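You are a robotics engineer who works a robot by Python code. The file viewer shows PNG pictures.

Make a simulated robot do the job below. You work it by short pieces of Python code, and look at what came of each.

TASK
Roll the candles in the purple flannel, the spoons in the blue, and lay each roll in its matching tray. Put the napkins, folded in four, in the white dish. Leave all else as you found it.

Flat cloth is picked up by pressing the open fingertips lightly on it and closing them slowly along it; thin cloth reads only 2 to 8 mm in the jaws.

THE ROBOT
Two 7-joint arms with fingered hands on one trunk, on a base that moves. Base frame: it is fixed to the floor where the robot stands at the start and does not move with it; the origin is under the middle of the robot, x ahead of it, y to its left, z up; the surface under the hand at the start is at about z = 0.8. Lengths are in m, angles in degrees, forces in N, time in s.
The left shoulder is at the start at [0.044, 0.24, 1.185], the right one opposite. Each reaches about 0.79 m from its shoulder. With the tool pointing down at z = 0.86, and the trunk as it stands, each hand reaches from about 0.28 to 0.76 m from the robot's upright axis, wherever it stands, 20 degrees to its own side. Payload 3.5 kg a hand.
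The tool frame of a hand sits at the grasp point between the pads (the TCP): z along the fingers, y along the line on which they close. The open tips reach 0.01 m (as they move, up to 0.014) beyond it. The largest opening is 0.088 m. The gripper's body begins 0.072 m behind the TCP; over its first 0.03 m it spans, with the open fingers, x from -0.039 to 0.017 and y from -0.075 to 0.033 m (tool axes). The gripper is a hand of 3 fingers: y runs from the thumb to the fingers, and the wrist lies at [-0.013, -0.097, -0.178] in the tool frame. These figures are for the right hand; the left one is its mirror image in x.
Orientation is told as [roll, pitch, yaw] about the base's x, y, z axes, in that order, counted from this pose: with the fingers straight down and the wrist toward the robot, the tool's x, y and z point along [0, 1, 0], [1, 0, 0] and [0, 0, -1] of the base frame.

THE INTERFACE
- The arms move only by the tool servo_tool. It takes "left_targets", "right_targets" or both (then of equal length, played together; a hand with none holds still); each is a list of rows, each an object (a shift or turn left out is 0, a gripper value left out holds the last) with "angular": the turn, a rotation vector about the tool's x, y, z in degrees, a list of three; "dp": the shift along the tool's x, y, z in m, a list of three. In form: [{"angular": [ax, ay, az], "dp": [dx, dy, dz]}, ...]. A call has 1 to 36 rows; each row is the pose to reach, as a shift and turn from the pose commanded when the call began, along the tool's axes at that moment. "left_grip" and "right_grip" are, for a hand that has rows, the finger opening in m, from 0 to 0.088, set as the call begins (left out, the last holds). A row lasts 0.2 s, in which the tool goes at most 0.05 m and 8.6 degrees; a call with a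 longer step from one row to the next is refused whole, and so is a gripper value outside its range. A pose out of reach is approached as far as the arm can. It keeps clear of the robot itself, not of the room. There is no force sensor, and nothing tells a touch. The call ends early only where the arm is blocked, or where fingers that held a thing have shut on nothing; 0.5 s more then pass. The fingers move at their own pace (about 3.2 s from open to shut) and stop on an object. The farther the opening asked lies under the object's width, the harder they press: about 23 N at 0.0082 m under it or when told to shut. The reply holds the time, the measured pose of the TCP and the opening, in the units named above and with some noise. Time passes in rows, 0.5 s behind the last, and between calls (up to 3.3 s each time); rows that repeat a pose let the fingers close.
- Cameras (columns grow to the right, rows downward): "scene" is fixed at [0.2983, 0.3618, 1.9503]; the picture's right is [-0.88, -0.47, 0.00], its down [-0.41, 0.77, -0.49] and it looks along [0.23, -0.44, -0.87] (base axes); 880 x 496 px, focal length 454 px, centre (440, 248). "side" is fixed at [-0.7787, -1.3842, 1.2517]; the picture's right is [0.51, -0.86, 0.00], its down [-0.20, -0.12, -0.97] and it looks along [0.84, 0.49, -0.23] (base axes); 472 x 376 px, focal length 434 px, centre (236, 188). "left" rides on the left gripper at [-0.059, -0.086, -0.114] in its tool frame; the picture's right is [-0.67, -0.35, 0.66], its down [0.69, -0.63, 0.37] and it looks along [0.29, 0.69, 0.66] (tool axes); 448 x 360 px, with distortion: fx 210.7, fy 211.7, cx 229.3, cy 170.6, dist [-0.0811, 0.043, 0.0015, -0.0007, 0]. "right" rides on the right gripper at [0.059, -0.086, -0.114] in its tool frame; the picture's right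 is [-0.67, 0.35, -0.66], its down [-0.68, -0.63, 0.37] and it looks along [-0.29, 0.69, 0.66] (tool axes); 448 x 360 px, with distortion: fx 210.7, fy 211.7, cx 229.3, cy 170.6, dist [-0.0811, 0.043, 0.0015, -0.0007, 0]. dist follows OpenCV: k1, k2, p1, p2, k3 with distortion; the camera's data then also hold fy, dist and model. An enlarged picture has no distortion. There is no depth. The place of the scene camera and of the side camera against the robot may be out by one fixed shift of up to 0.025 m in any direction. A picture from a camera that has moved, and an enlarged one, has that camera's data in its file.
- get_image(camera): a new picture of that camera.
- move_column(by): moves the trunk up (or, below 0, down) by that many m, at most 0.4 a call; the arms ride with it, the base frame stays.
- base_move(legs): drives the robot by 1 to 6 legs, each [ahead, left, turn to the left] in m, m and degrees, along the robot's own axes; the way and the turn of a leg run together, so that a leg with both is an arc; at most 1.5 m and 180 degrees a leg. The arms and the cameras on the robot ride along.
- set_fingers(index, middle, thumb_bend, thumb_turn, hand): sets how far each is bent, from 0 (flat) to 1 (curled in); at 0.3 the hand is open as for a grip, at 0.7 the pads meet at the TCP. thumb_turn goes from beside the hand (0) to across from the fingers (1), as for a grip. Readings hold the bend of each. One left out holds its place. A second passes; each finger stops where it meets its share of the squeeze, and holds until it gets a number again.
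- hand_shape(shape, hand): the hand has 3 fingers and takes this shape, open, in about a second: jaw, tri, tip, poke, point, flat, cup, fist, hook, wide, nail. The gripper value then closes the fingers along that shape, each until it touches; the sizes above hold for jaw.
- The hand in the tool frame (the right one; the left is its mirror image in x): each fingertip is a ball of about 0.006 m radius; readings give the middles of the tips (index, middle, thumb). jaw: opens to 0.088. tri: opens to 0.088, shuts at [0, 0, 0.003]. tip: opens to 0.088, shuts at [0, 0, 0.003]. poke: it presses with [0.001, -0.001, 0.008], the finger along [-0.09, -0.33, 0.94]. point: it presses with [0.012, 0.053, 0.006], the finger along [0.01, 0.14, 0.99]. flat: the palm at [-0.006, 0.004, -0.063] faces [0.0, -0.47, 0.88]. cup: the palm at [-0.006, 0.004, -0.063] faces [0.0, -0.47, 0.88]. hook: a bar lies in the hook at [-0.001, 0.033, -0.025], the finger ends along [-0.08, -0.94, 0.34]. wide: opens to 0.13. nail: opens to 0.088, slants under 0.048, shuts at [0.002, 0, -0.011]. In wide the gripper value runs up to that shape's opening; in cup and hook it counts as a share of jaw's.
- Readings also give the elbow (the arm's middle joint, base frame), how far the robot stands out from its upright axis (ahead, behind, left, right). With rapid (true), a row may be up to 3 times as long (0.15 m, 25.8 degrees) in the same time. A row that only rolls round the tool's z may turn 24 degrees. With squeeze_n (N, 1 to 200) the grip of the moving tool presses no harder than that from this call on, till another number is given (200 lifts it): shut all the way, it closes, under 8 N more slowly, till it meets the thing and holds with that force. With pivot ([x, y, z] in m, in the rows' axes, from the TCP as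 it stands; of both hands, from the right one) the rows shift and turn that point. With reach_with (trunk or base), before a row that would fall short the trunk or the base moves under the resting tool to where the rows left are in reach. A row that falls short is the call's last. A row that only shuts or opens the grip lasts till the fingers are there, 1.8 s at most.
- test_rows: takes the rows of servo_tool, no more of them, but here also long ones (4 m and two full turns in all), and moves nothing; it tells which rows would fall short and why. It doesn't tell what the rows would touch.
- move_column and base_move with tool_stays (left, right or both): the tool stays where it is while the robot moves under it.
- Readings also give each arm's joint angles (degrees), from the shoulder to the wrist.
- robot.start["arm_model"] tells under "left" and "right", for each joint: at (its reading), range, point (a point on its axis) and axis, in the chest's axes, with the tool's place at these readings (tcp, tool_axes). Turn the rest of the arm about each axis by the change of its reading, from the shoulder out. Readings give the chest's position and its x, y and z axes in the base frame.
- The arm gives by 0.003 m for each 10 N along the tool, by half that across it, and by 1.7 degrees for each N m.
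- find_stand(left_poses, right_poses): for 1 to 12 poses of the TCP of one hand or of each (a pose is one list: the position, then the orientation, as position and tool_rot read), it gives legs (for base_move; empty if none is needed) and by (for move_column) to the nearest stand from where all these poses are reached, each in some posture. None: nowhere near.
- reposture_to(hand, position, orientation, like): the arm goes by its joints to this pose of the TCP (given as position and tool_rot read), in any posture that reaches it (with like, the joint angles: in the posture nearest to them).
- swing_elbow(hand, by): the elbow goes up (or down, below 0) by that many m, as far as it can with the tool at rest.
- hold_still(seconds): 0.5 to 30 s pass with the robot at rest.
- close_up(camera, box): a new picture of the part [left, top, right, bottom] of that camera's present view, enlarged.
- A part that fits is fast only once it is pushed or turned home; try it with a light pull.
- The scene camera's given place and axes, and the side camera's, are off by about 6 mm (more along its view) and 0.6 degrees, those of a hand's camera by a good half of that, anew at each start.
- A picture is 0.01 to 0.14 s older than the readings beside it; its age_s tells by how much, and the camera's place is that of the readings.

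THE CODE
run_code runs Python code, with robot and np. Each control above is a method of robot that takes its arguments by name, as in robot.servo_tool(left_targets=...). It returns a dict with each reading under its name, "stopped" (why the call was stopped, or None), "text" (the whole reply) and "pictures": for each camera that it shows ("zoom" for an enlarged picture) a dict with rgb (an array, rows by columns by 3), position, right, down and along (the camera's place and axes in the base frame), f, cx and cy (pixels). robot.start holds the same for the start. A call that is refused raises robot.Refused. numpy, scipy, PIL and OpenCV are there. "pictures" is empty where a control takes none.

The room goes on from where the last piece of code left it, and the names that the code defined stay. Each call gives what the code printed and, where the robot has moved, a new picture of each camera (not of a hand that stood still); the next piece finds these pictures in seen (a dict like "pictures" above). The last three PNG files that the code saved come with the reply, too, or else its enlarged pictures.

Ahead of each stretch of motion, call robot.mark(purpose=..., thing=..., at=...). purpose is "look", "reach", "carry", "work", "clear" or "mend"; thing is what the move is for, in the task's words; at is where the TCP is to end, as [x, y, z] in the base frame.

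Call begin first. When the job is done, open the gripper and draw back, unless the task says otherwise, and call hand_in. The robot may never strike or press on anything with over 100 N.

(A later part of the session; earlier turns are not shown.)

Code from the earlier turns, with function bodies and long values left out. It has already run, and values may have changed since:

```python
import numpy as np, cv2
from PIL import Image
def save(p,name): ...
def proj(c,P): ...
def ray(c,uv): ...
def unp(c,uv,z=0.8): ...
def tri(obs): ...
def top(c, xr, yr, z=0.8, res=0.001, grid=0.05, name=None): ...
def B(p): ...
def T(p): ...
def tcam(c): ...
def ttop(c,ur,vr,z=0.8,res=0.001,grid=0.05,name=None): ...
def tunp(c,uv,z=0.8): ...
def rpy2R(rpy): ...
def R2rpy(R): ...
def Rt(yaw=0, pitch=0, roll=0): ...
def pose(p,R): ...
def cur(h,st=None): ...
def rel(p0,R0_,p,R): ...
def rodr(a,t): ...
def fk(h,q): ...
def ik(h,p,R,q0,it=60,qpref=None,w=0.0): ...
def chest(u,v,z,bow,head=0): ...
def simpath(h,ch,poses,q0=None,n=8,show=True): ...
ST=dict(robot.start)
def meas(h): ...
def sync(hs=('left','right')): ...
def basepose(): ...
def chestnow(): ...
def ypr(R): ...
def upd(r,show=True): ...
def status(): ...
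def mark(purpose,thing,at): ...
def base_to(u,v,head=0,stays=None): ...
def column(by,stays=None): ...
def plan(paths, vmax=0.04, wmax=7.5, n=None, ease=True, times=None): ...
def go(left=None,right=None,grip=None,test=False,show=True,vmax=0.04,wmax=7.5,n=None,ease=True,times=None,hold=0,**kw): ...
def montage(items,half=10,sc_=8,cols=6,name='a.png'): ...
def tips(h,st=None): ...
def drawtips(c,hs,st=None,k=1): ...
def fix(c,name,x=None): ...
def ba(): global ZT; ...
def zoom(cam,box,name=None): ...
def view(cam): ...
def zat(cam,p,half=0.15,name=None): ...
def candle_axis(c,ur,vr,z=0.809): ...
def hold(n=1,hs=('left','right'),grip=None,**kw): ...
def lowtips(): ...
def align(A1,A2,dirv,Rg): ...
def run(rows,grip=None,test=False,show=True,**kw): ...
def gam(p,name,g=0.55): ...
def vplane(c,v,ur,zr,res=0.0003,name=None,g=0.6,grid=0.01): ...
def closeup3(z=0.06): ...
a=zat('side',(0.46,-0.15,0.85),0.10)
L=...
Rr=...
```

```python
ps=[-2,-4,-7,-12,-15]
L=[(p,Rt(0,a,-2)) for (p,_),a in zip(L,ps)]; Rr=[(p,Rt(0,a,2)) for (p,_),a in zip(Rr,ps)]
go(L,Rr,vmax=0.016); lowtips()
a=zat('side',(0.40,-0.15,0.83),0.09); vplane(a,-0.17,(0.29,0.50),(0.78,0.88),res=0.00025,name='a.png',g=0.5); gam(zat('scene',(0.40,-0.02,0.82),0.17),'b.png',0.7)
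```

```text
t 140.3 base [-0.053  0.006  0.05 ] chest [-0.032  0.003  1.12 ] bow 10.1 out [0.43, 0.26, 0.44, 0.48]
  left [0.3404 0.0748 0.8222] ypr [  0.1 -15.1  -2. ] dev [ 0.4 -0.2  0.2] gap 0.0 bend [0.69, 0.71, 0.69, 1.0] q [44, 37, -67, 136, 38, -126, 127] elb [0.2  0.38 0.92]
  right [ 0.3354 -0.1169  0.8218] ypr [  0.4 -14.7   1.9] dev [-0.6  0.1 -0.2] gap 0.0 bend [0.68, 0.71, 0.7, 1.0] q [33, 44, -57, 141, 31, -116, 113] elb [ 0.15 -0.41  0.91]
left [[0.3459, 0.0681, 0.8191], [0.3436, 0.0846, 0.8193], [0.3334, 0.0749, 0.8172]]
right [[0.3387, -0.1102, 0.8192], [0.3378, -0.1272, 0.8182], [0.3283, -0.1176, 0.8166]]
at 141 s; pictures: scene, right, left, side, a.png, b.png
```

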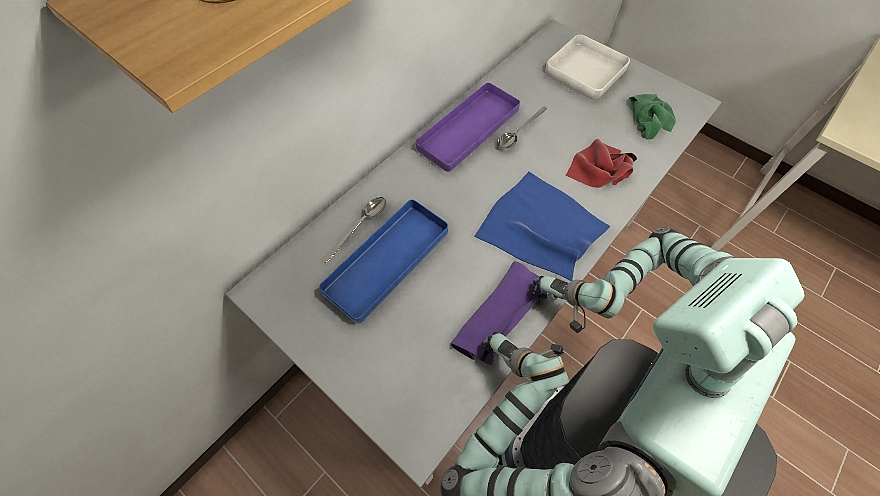

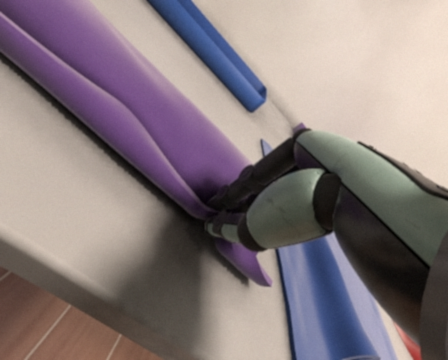

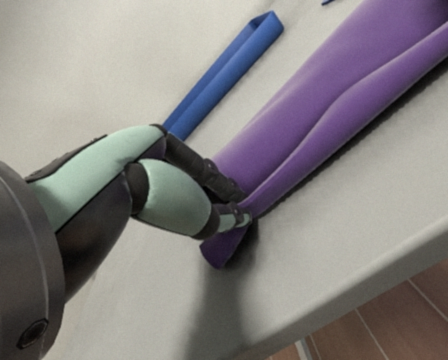

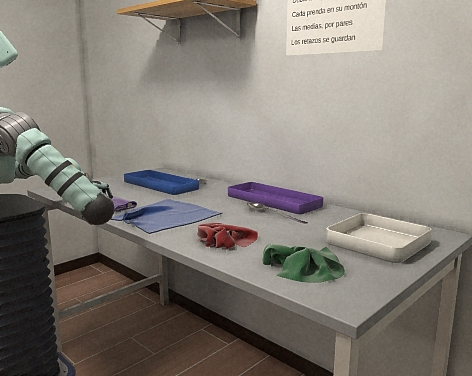

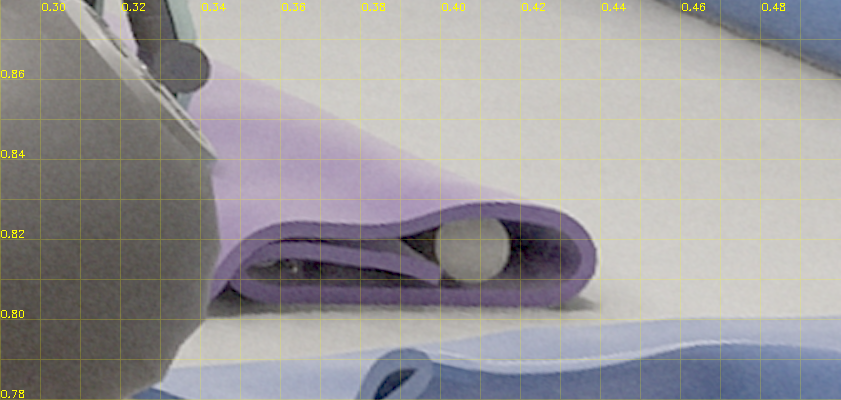

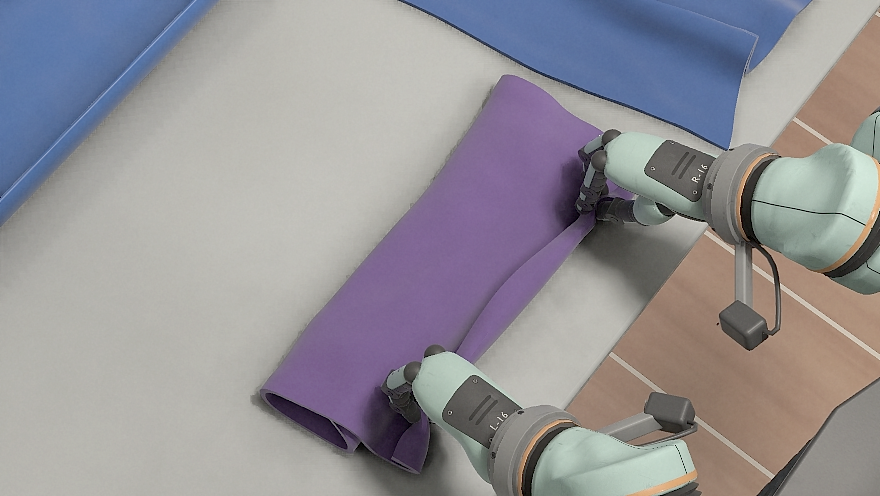

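```python
mark('work','purple flannel',(0.305,-0.117,0.87))
base_to(-0.115,0.0,0,'both')
go([((0.332,0.075,0.86),Rt(0,-12,-2)),((0.312,0.075,0.875),Rt(0,-12,-2))],[((0.327,-0.117,0.86),Rt(0,-12,2)),((0.303,-0.117,0.875),Rt(0,-12,2))],vmax=0.01)
a=zat('side',(0.38,-0.15,0.83),0.09); vplane(a,-0.17,(0.27,0.48),(0.78,0.90),res=0.00025,name='a.png',g=0.5); gam(zat('scene',(0.38,-0.02,0.82),0.17),'b.png',0.7)
```

```text
t 143.1 base [-0.115 -0.003 -0.35 ] chest [-0.092 -0.002  1.121] bow 10.1 out [0.49, 0.26, 0.45, 0.48]
  left [0.3415 0.0749 0.8218] ypr [ -0.1 -15.   -2. ] dev [0. 0. 0.] gap 0.0 bend [0.69, 0.71, 0.69, 1.0] q [52, 41, -65, 127, 39, -112, 121] elb [0.17 0.38 0.95]
  right [ 0.3374 -0.1165  0.8219] ypr [  0.2 -14.7   1.9] dev [0. 0. 0.] gap 0.0 bend [0.69, 0.71, 0.7, 1.0] q [41, 43, -55, 130, 34, -106, 108] elb [ 0.12 -0.41  0.93]
t 145.1 base [-0.115 -0.003 -0.35 ] chest [-0.092 -0.003  1.121] bow 10.1 out [0.46, 0.26, 0.44, 0.47]
  left [0.3116 0.0745 0.875 ] ypr [ -0.2 -12.1  -1.9] dev [-0.4 -0.5  0. ] gap 0.0 bend [0.69, 0.71, 0.69, 1.0] q [52, 39, -57, 136, 57, -131, 127] elb [0.17 0.37 0.95]
  right [ 0.3031 -0.1166  0.8753] ypr [  0.2 -12.4   2. ] dev [0.1 0.4 0.3] gap 0.0 bend [0.69, 0.71, 0.7, 1.0] q [41, 40, -47, 141, 52, -127, 114] elb [ 0.12 -0.4   0.92]
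at 145 s; pictures: scene, right, left, side, a.png, b.png
```

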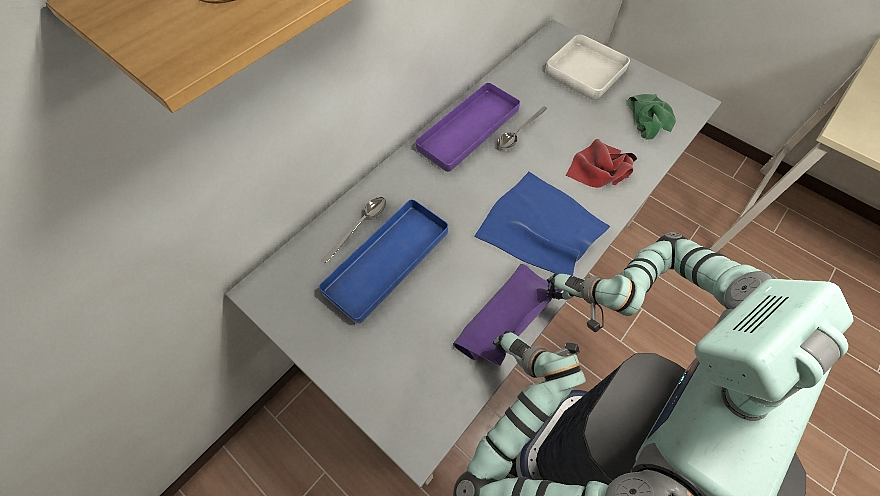

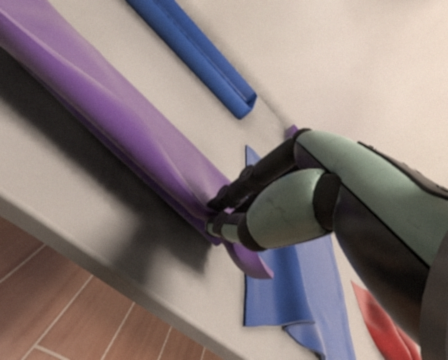

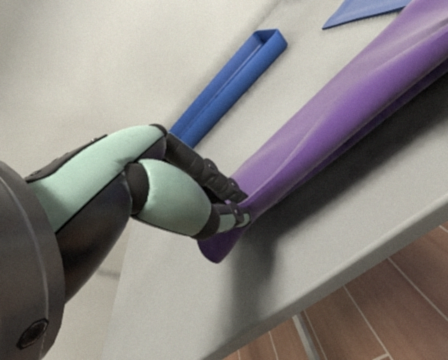

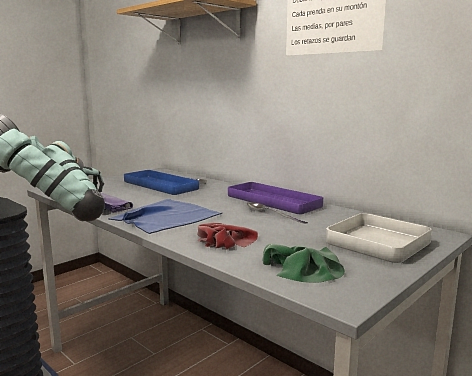

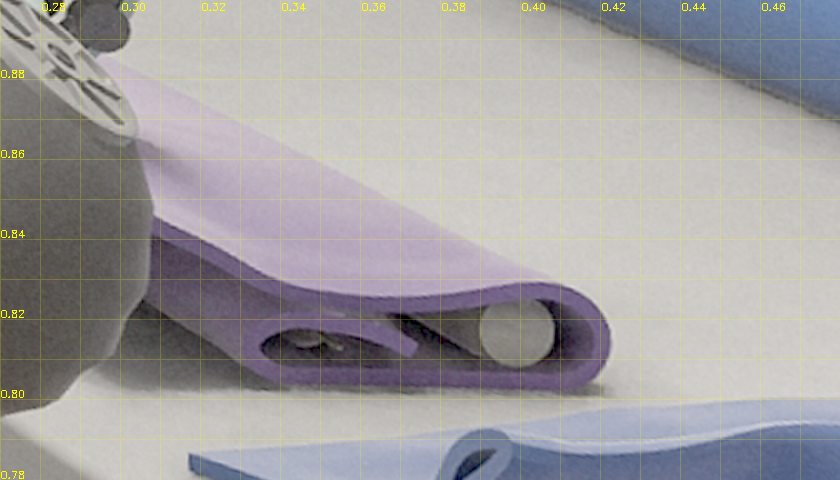

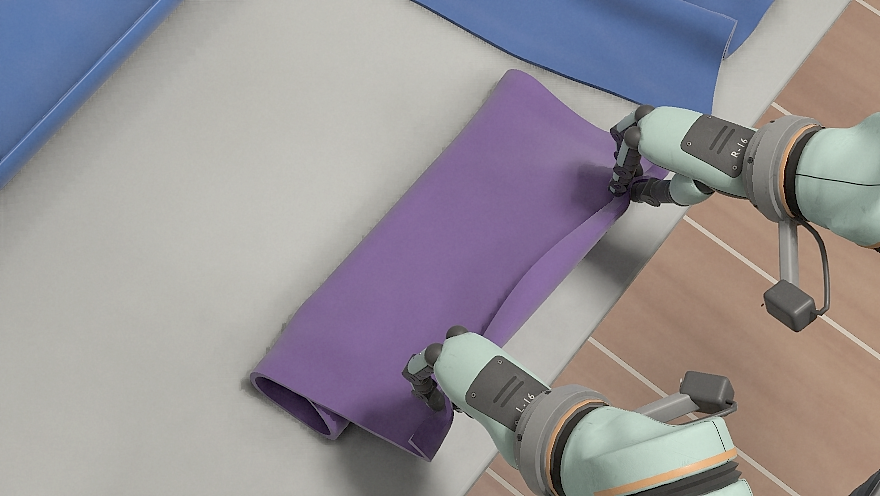

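```python
mark('mend','purple flannel',(0.605,-0.10,0.816))
go([((0.335,0.077,0.905),Rt(0,-8,-2)),((0.365,0.079,0.925),Rt(0,-4,-2))],[((0.330,-0.115,0.905),Rt(0,-8,2)),((0.362,-0.113,0.925),Rt(0,-4,2))],vmax=0.018,show=False)
base_to(-0.03,0.0,0)
L=[((0.525,0.085,0.885),Rt(0,0,-2)),((0.58,0.089,0.838),Rt(0,2,-2)),((0.607,0.091,0.815),Rt(0,2,-2))]
Rr=[((0.523,-0.107,0.885),Rt(0,0,2)),((0.578,-0.103,0.838),Rt(0,2,2)),((0.605,-0.101,0.815),Rt(0,2,2))]
r=go(L,Rr,vmax=0.018,test=True)
if 'every row' in r['text']:
    go(L,Rr,vmax=0.018)
    a=zat('side',(0.42,-0.15,0.83),0.09); vplane(a,-0.16,(0.32,0.53),(0.78,0.88),res=0.00025,name='a.png',g=0.5); gam(zat('scene',(0.44,-0.02,0.82),0.17),'b.png',0.7)
```

```text
t 148.8 base [-0.03 -0.    0.25] chest [-6.000e-03  1.000e-03  1.121e+00] bow 10.1 out [0.52, 0.26, 0.44, 0.44]
  left [0.4498 0.085  0.9255] ypr [ 0.2 -4.1 -2. ] dev [0. 0. 0.] gap 0.0 bend [0.69, 0.71, 0.69, 1.0] q [61, 40, -45, 126, 78, -130, 120] elb [0.29 0.37 0.99]
  right [ 0.4481 -0.1065  0.9255] ypr [ 0.5 -4.1  2.1] dev [0. 0. 0.] gap 0.0 bend [0.69, 0.71, 0.7, 1.0] q [53, 37, -36, 128, 76, -134, 112] elb [ 0.27 -0.37  0.96]
TEST 12 rows: ['every row is in reach']
t 152.1 base [-0.03 -0.    0.25] chest [-6.000e-03  1.000e-03  1.121e+00] bow 10.1 out [0.68, 0.26, 0.38, 0.38]
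  left [0.6068 0.0909 0.8149] ypr [ 0.   2.  -1.9] dev [-0.2 -0.1 -0.1] gap 0.0 bend [0.69, 0.71, 0.69, 1.0] q [64, 29, -46, 77, 56, -86, 77] elb [0.31 0.31 0.98]
  right [ 0.6047 -0.1007  0.8156] ypr [0.  1.9 1.8] dev [-0.3  0.3  0.6] gap 0.0 bend [0.69, 0.71, 0.7, 1.0] q [60, 27, -39, 78, 53, -89, 73] elb [ 0.29 -0.31  0.96]
at 152 s; pictures: scene, right, left, side, a.png, b.png
```

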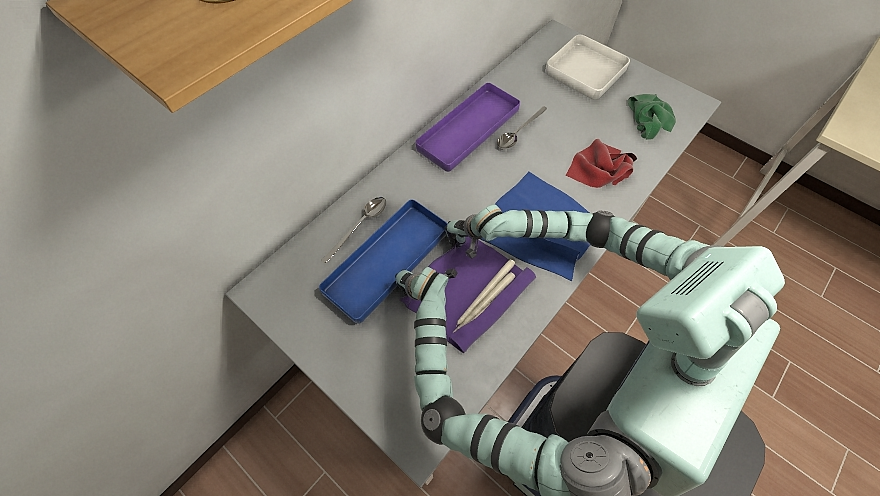

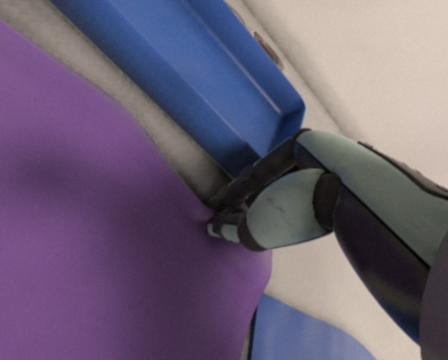

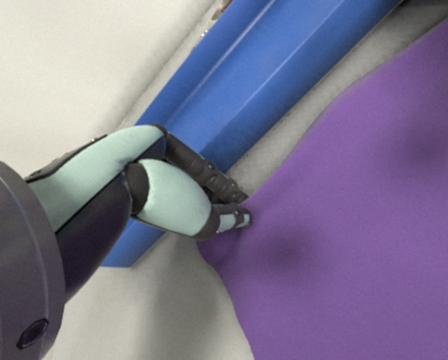

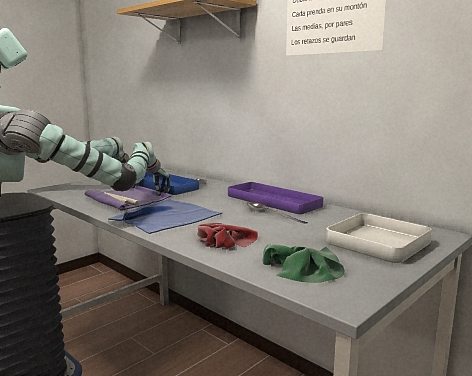

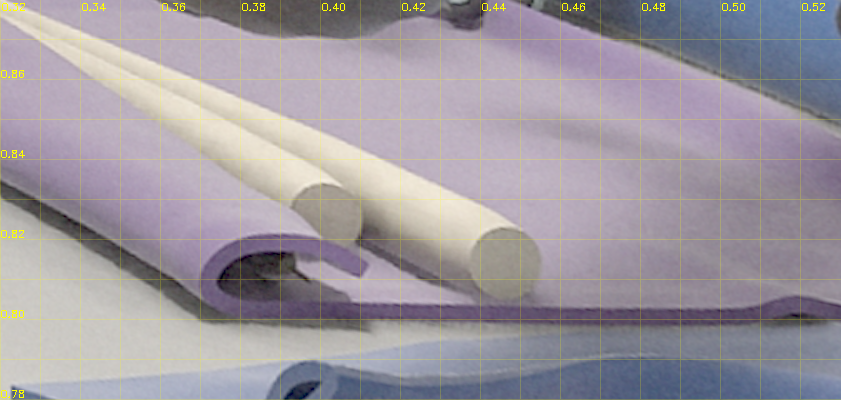

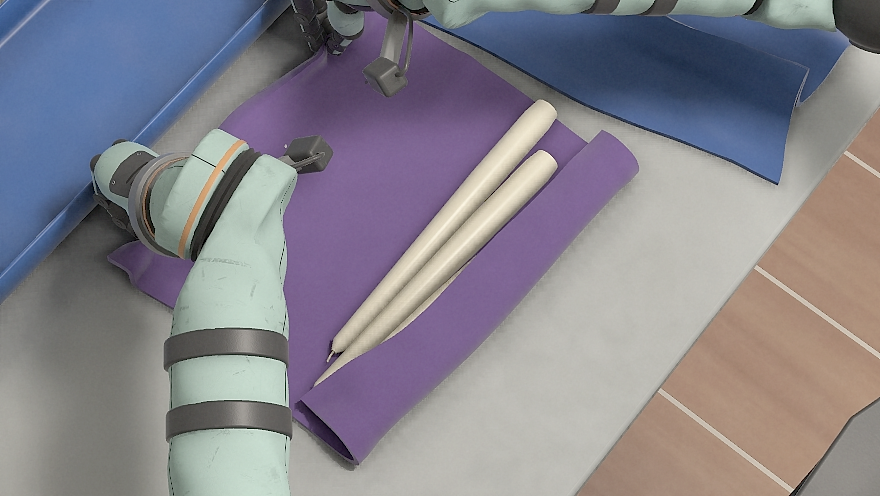

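```python
mark('clear','purple flannel',(0.52,-0.19,0.87))
L=[((0.604,0.091,0.822),Rt(0,2,-2)),((0.595,0.095,0.855),Rt(0,0,-2)),((0.50,0.13,0.885),Rt(0,-5,-3))]
Rr=[((0.602,-0.101,0.822),Rt(0,2,2)),((0.593,-0.108,0.855),Rt(0,0,2)),((0.50,-0.185,0.875),Rt(0,-2,6))]
go(L,Rr,vmax=0.03,grip=0.016,ease=False,times=[1,1.5,4])
S=zat('scene',(0.46,-0.01,0.81),0.19); Lv=view('left'); Rv=view('right')
ttop(S,(0.30,0.66),(-0.22,0.18),z=0.815,res=0.0005,grid=0.02,name='a.png')
Image.fromarray(np.hstack([ttop(Lv,(0.33,0.62),(-0.2,0.16),z=0.815,res=0.0006),ttop(Rv,(0.33,0.62),(-0.2,0.16),z=0.815,res=0.0006)])).save('b.png')
```

```text
t 154.4 base [-0.03 -0.    0.25] chest [-6.00e-03  1.00e-03  1.12e+00] bow 10.1 out [0.58, 0.26, 0.47, 0.5]
  left [0.4996 0.1299 0.8852] ypr [ 0.2 -5.  -3.2] dev [-0.4 -0.1  0.2] gap 0.0164 bend [0.62, 0.63, 0.62, 1.0] q [53, 45, -41, 117, 62, -107, 98] elb [0.26 0.4  0.98]
  right [ 0.4999 -0.1851  0.8754] ypr [-0.2 -2.   6.1] dev [-0.1 -0.1  0.4] gap 0.0158 bend [0.63, 0.63, 0.63, 1.0] q [42, 46, -27, 117, 65, -102, 84] elb [ 0.22 -0.42  0.95]
at 154 s; pictures: scene, right, left, side, a.png, b.png
```

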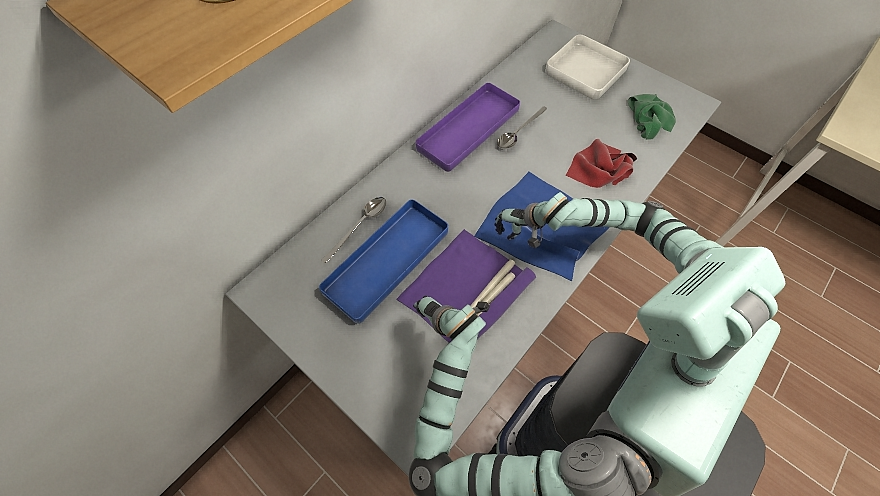

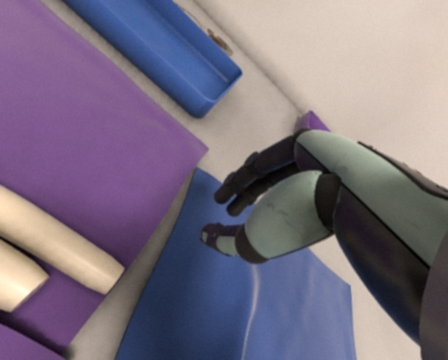

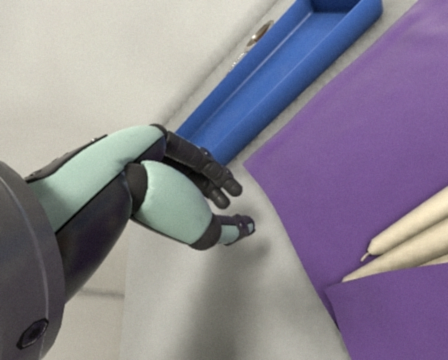

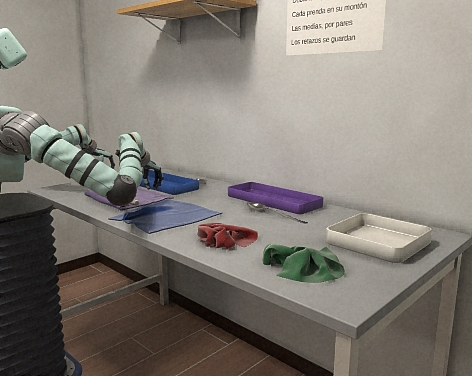

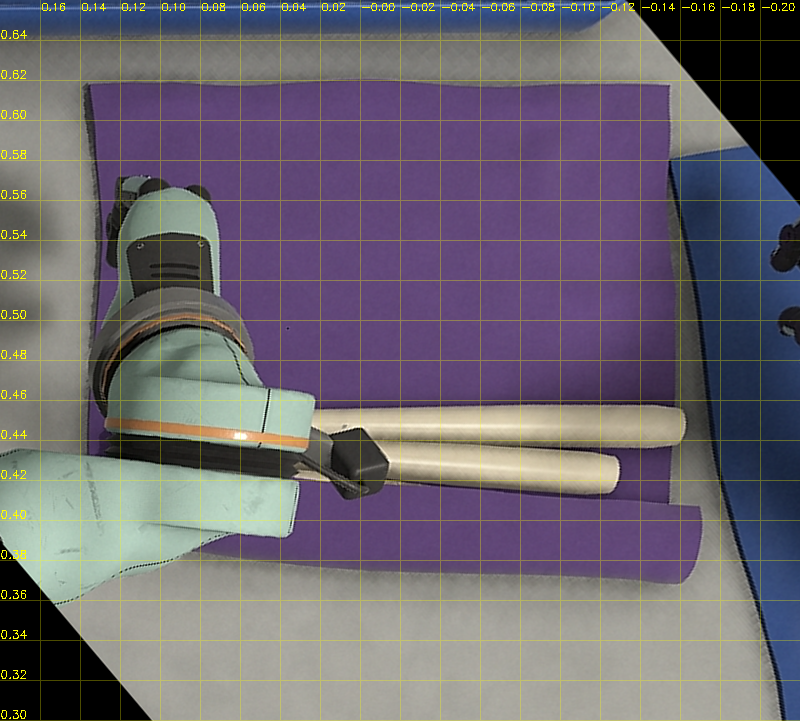

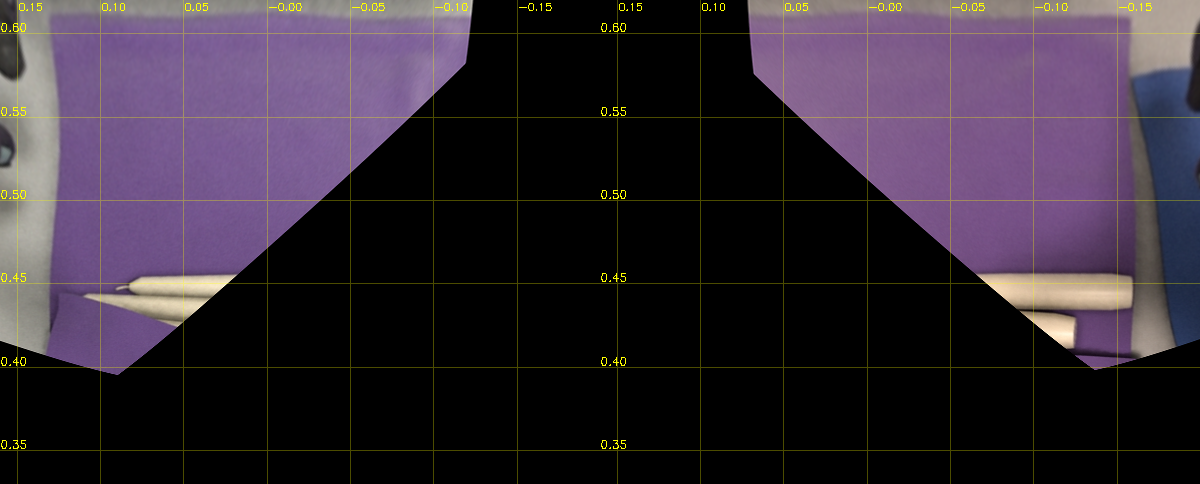

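```python
mark('mend','candles',(0.449,-0.141,0.817))
L=[((0.42,0.11,0.875),Rt(0,-12,-3)),((0.385,0.09,0.865),Rt(0,-18,-3)),((0.375,0.085,0.86),Rt(0,-20,-3)),((0.372,0.082,0.858),Rt(0,-20,-3))]
Rr=[((0.455,-0.187,0.84),Rt(0,0,3)),((0.449,-0.183,0.817),Rt(0,0,2)),((0.449,-0.170,0.8168),Rt(0,0,2)),((0.449,-0.141,0.8168),Rt(0,0,2))]
go(L,Rr,grip={'left':0.03,'right':0.0},times=[3,2,1.5,3.5],ease=False)
mark('reach','purple flannel',(0.365,-0.09,0.858))
go(None,[((0.447,-0.150,0.826),Rt(0,0,2)),((0.43,-0.145,0.86),Rt(0,-6,3)),((0.365,-0.095,0.86),Rt(0,-20,3))],times=[1,2,4],ease=False)
S=zat('scene',(0.44,-0.01,0.81),0.17); Lv=view('left'); Rv=view('right')
ttop(S,(0.30,0.56),(-0.2,0.18),z=0.82,res=0.0004,grid=0.02,name='a.png')
Image.fromarray(np.hstack([ttop(Lv,(0.33,0.52),(-0.2,0.16),z=0.82,res=0.0006),ttop(Rv,(0.33,0.52),(-0.2,0.16),z=0.82,res=0.0006)])).save('b.png')
```

```text
t 157.0 base [-0.03 -0.    0.25] chest [-7.000e-03  1.000e-03  1.121e+00] bow 10.1 out [0.52, 0.26, 0.44, 0.47]
  left [0.3722 0.0816 0.8584] ypr [  0.2 -19.9  -2.9] dev [ 0.2 -0.4  0.4] gap 0.0283 bend [0.56, 0.57, 0.58, 1.0] q [40, 36, -59, 140, 34, -127, 119] elb [0.21 0.38 0.9 ]
  right [ 0.4489 -0.141   0.8168] ypr [-0.1  0.   2.1] dev [-0.1  0.   0. ] gap 0.0 bend [0.7, 0.71, 0.7, 1.0] q [38, 39, -37, 121, 55, -109, 92] elb [ 0.2  -0.39  0.91]
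t 159.3 base [-0.03 -0.    0.25] chest [-8.000e-03  1.000e-03  1.121e+00] bow 10.0 out [0.44, 0.26, 0.44, 0.44]
  left [0.3715 0.0819 0.859 ] ypr [  0.2 -19.9  -2.9] dev [-0.5 -0.1  1. ] gap 0.0283 bend [0.56, 0.57, 0.58, 1.0] q [40, 36, -59, 140, 34, -127, 119] elb [0.21 0.38 0.9 ]
  right [ 0.3643 -0.0951  0.8606] ypr [ -0.2 -19.8   3.2] dev [-0.7 -0.1  0.6] gap 0.0 bend [0.7, 0.71, 0.7, 1.0] q [30, 34, -51, 143, 27, -122, 106] elb [ 0.16 -0.37  0.87]
at 162 s; pictures: scene, right, left, side, a.png, b.png
```

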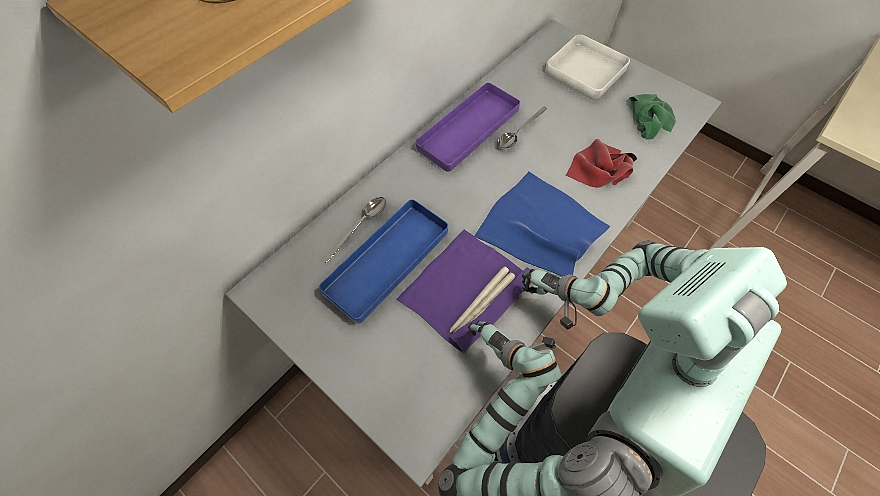

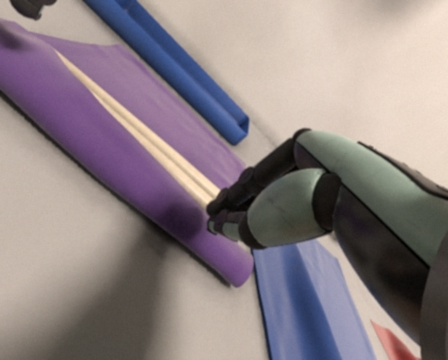

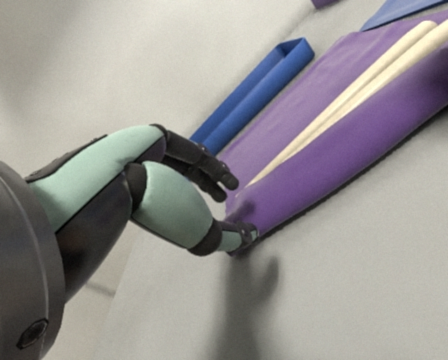

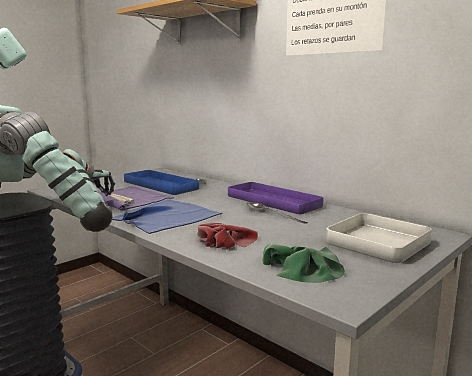

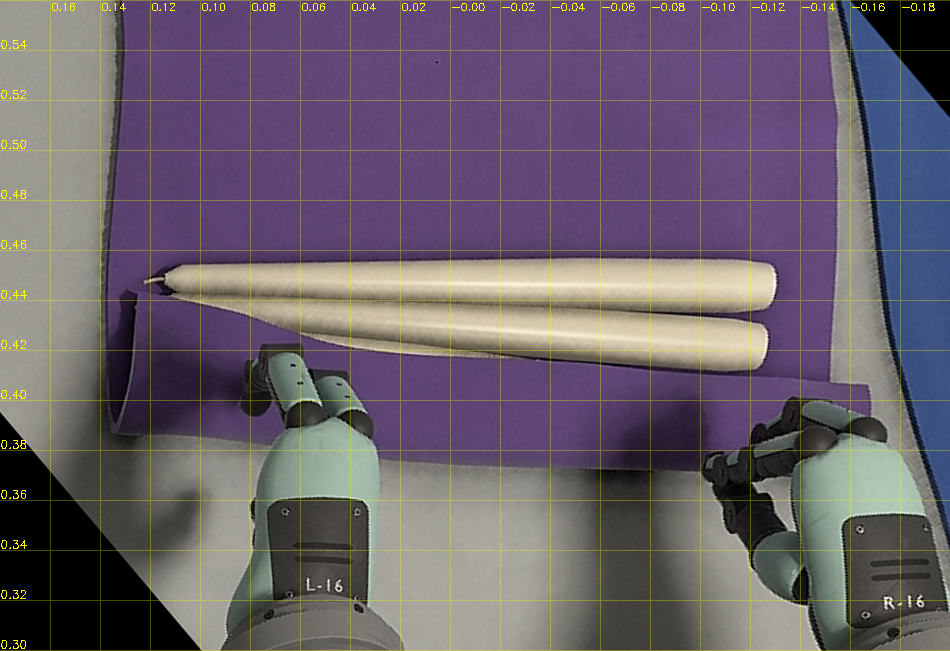

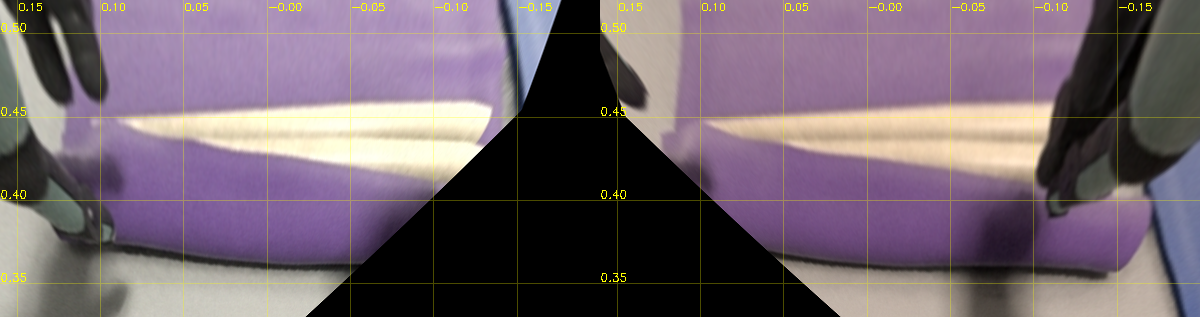

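```python
mark('work','purple flannel',(0.372,-0.095,0.815))
L=[((0.383,0.080,0.838),Rt(0,-19,-2)),((0.384,0.080,0.8148),Rt(0,-19,-2))]
Rr=[((0.371,-0.097,0.838),Rt(0,-19,2)),((0.372,-0.097,0.8148),Rt(0,-19,2))]
go(L,Rr,grip=0.024,vmax=0.012,ease=False); lowtips()
go([((0.387,0.080,0.813),Rt(0,-19,-2))],[((0.375,-0.097,0.813),Rt(0,-19,2))],n=2,hold=4,ease=False,grip=0.0,squeeze_n=22); lowtips()
closeup3(0.07); a=zat('side',(0.40,-0.15,0.83),0.09); vplane(a,-0.16,(0.32,0.53),(0.78,0.88),res=0.00025,name='a.png',g=0.5);
```

```text
t 164.2 base [-0.03 -0.    0.25] chest [-8.000e-03  1.000e-03  1.121e+00] bow 10.0 out [0.46, 0.26, 0.44, 0.46]
  left [0.3835 0.0799 0.8163] ypr [ -0.1 -19.2  -2.1] dev [-0.5 -0.1  1.5] gap 0.021 bend [0.6, 0.59, 0.61, 1.0] q [41, 38, -65, 133, 27, -117, 119] elb [0.21 0.38 0.91]
  right [ 0.3708 -0.0972  0.8157] ypr [  0.2 -19.2   2.1] dev [-1.2 -0.2  0.9] gap 0.0216 bend [0.59, 0.59, 0.6, 1.0] q [30, 37, -57, 136, 20, -112, 107] elb [ 0.16 -0.39  0.88]
left [[0.4007, 0.0739, 0.8196], [0.4016, 0.0891, 0.8188], [0.3688, 0.0797, 0.8088]]
right [[0.3892, -0.0917, 0.8183], [0.3876, -0.1062, 0.8172], [0.3547, -0.0957, 0.8072]]
t 165.9 base [-0.03 -0.    0.25] chest [-8.00e-03  1.00e-03  1.12e+00] bow 10.0 out [0.45, 0.26, 0.45, 0.46]
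  left [0.3869 0.0797 0.8147] ypr [ -0.2 -19.2  -2. ] dev [-0.1 -0.3  1.7] gap 0.0 bend [0.71, 0.71, 0.32, 1.0] q [41, 38, -65, 132, 27, -116, 119] elb [0.21 0.38 0.91]
  right [ 0.3743 -0.0969  0.8141] ypr [  0.2 -19.2   2.1] dev [-0.7  0.1  1.1] gap 0.0 bend [0.72, 0.7, 0.7, 1.0] q [30, 37, -57, 136, 20, -111, 107] elb [ 0.16 -0.39  0.88]
left [[0.3872, 0.0748, 0.8116], [0.3904, 0.0882, 0.812], [0.3891, 0.0807, 0.814]]
right [[0.371, -0.0918, 0.812], [0.3815, -0.1042, 0.8113], [0.3695, -0.0978, 0.809]]
at 166 s; pictures: scene, right, left, side, b.png, c.png, a.png
```

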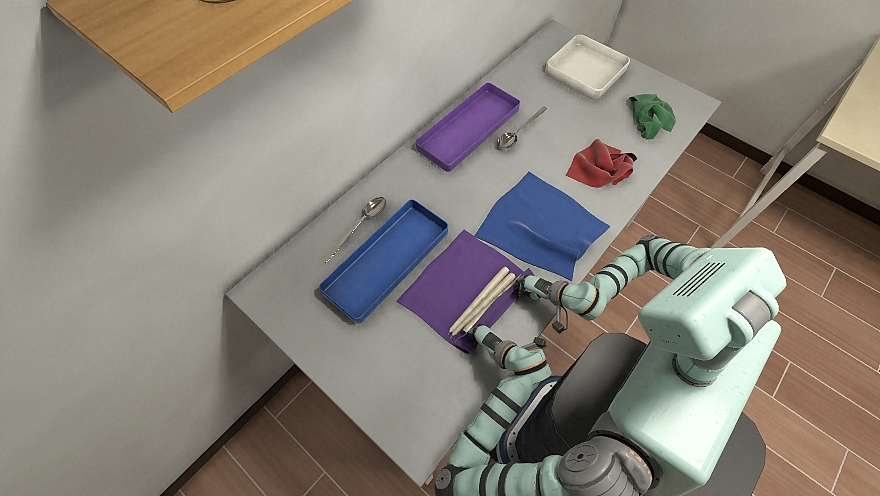

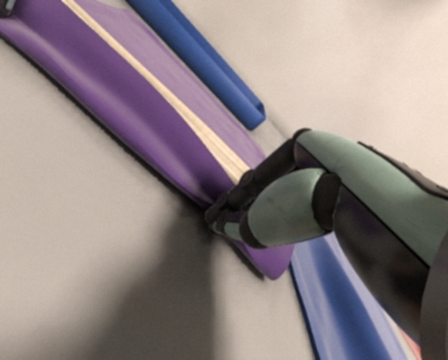

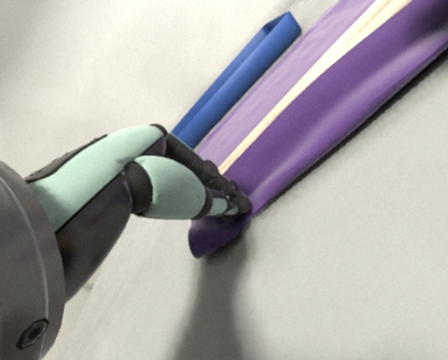

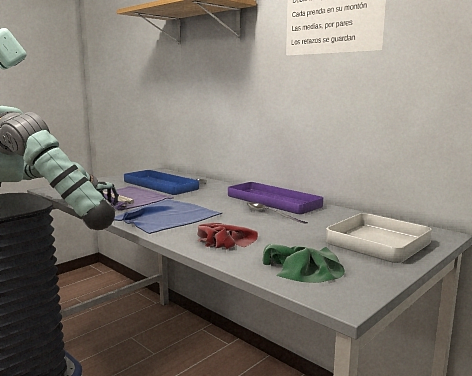

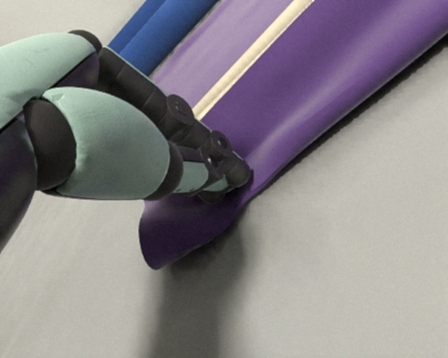

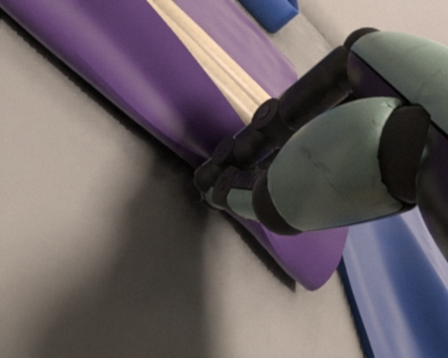

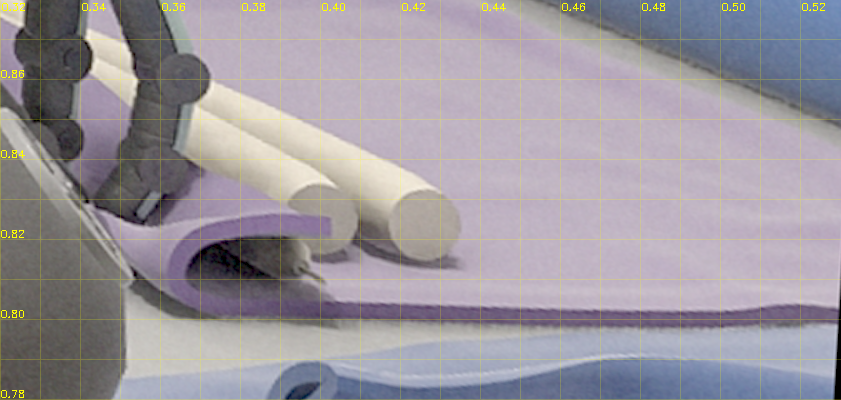

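```python
go([((0.392,0.080,0.842),Rt(0,-8,-2))],[((0.381,-0.097,0.842),Rt(0,-8,2))],vmax=0.01); lowtips()
closeup3(0.07); a=zat('side',(0.40,-0.15,0.83),0.09); vplane(a,-0.16,(0.32,0.53),(0.78,0.88),res=0.00025,name='a.png',g=0.5);
```

```text
t 168.3 base [-0.03 -0.    0.25] chest [-7.000e-03  1.000e-03  1.121e+00] bow 10.0 out [0.46, 0.26, 0.43, 0.43]
  left [0.3926 0.0795 0.8424] ypr [-0.3 -8.2 -2. ] dev [ 0.6 -0.5  0.4] gap 0.0 bend [0.71, 0.71, 0.73, 1.0] q [43, 35, -52, 133, 51, -126, 116] elb [0.22 0.37 0.91]
  right [ 0.3811 -0.0968  0.842 ] ypr [-0.2 -8.2  2.2] dev [0.1 0.2 0. ] gap 0.0 bend [0.73, 0.68, 0.7, 1.0] q [32, 30, -43, 136, 45, -126, 104] elb [ 0.18 -0.36  0.87]
left [[0.3938, 0.0727, 0.8402], [0.3956, 0.0897, 0.8398], [0.3908, 0.0822, 0.8418]]
right [[0.3762, -0.0923, 0.84], [0.3871, -0.1071, 0.8373], [0.3773, -0.1002, 0.8397]]
at 168 s; pictures: scene, right, left, side, b.png, c.png, a.png
```

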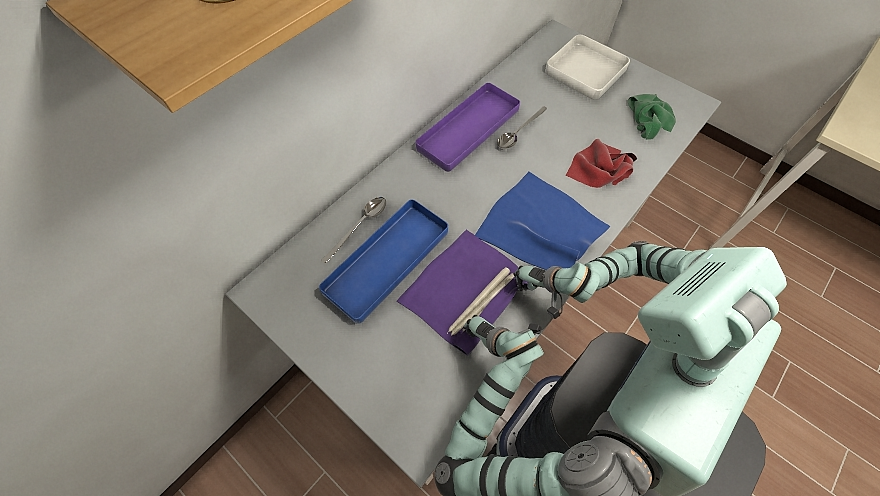

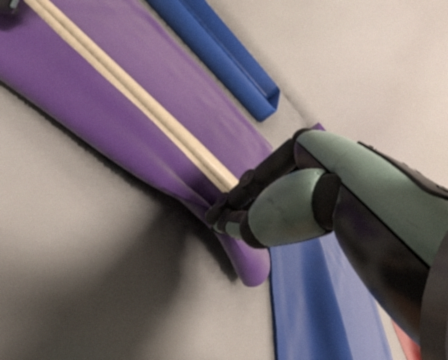

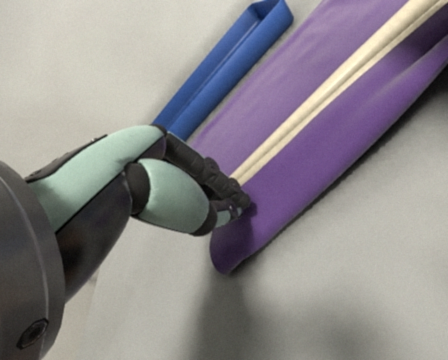

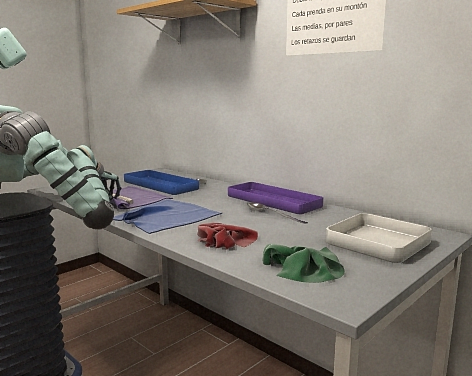

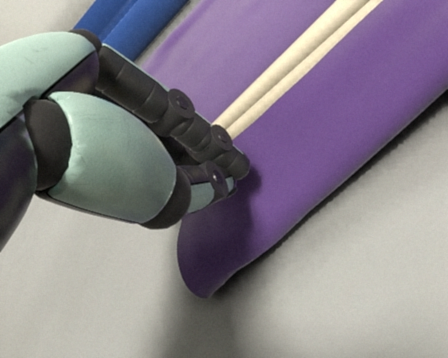

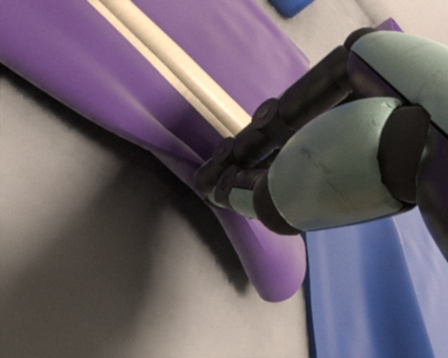

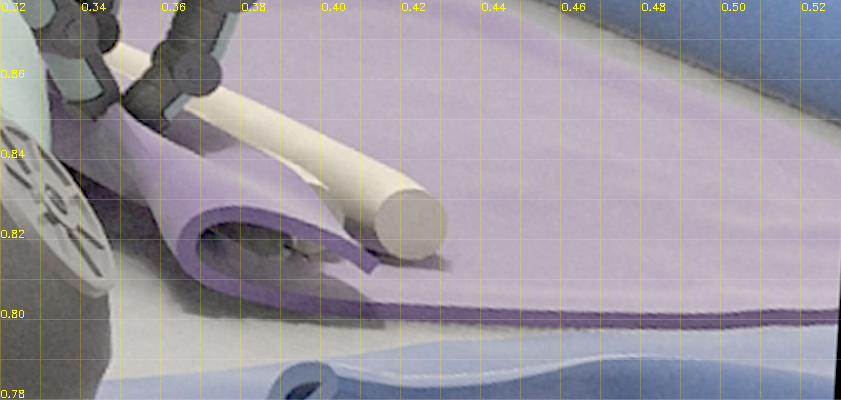

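```python
Lv=view('left'); S=zat('scene',(0.41,0.06,0.81),0.1)
Image.fromarray(np.hstack([ttop(Lv,(0.33,0.48),(0.0,0.16),z=0.801,res=0.0004,grid=0.02),ttop(Lv,(0.33,0.48),(0.0,0.16),z=0.81,res=0.0004,grid=0.02),ttop(S,(0.33,0.48),(0.0,0.16),z=0.812,res=0.0004,grid=0.02)])).save('b.png')
```

```text
at 168 s; pictures: b.png
```

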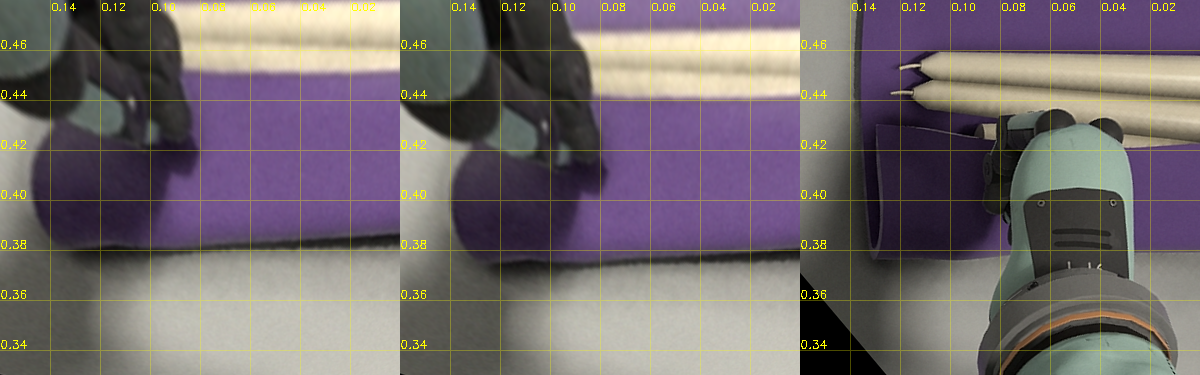

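```python
mark('mend','purple flannel',(0.380,0.08,0.8125))
go([((0.381,0.080,0.838),Rt(0,-13,-1)),((0.379,0.080,0.8122),Rt(0,-14,-1))],None,grip=0.03,vmax=0.012,ease=False,times=[1.5,2.5]); lowtips()
go([((0.384,0.080,0.8095),Rt(0,-10,-1))],None,n=4,hold=3,ease=False,grip=0.0,squeeze_n=18); lowtips()
go([((0.391,0.080,0.842),Rt(0,-2,-1))],None,vmax=0.011); lowtips()
zat('left',meas('left')[0],0.07,'b.png'); gam(zat('scene',(0.41,0.0,0.82),0.15),'a.png',0.7)
```

```text
t 169.6 base [-0.03 -0.    0.25] chest [-9.000e-03  1.000e-03  1.121e+00] bow 9.9 out [0.46, 0.26, 0.44, 0.43]
  left [0.3781 0.0797 0.815 ] ypr [ -0.1 -14.1  -1.2] dev [-0.9 -0.3  2.8] gap 0.0315 bend [0.56, 0.56, 0.55, 1.0] q [41, 37, -62, 133, 36, -121, 119] elb [0.21 0.38 0.91]
  right [ 0.3796 -0.0966  0.8428] ypr [-0.1 -8.2  2.2] dev [-1.4  0.4  0.8] gap 0.0 bend [0.73, 0.68, 0.71, 1.0] q [32, 30, -43, 136, 45, -127, 104] elb [ 0.18 -0.36  0.87]
left [[0.3992, 0.0741, 0.8167], [0.3996, 0.0888, 0.8167], [0.3586, 0.0805, 0.8079]]
right [[0.3736, -0.0933, 0.8425], [0.3855, -0.1075, 0.8377], [0.3798, -0.1006, 0.8422]]
t 171.6 base [-0.03 -0.    0.25] chest [-0.008  0.     1.121] bow 10.0 out [0.46, 0.26, 0.44, 0.43]
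  left [0.385  0.0795 0.8134] ypr [ -0.2 -10.5  -1. ] dev [ 1.  -0.5  3.9] gap 0.0 bend [0.65, 0.68, 0.7, 1.0] q [42, 36, -59, 131, 41, -121, 117] elb [0.22 0.37 0.91]
  right [ 0.3805 -0.097   0.8424] ypr [-0.2 -8.2  2.2] dev [-0.5 -0.   0.4] gap 0.0 bend [0.74, 0.68, 0.72, 1.0] q [32, 30, -43, 136, 45, -127, 104] elb [ 0.18 -0.36  0.87]
left [[0.3906, 0.0728, 0.8108], [0.3945, 0.0884, 0.8113], [0.3779, 0.0793, 0.8085]]
right [[0.3738, -0.093, 0.8416], [0.3864, -0.1079, 0.8373], [0.3825, -0.1006, 0.8421]]
t 173.3 base [-0.03 -0.    0.25] chest [-7.000e-03  1.000e-03  1.121e+00] bow 10.1 out [0.46, 0.26, 0.43, 0.43]
  left [0.3918 0.0799 0.8424] ypr [-0.2 -1.9 -1.1] dev [ 0.8 -0.1  0.4] gap 0.0 bend [0.68, 0.71, 0.7, 1.0] q [44, 33, -49, 130, 62, -132, 117] elb [0.23 0.36 0.91]
  right [ 0.3809 -0.0968  0.8425] ypr [-0.2 -8.2  2.2] dev [-0.1  0.2  0.5] gap 0.0 bend [0.74, 0.68, 0.72, 1.0] q [32, 30, -43, 136, 45, -127, 104] elb [ 0.18 -0.36  0.87]
left [[0.3958, 0.0739, 0.8387], [0.3964, 0.0878, 0.8405], [0.3854, 0.0817, 0.8389]]
right [[0.3741, -0.0928, 0.8417], [0.3867, -0.1077, 0.8374], [0.3828, -0.1004, 0.8422]]
at 173 s; pictures: scene, left, side, b.png, a.png
```

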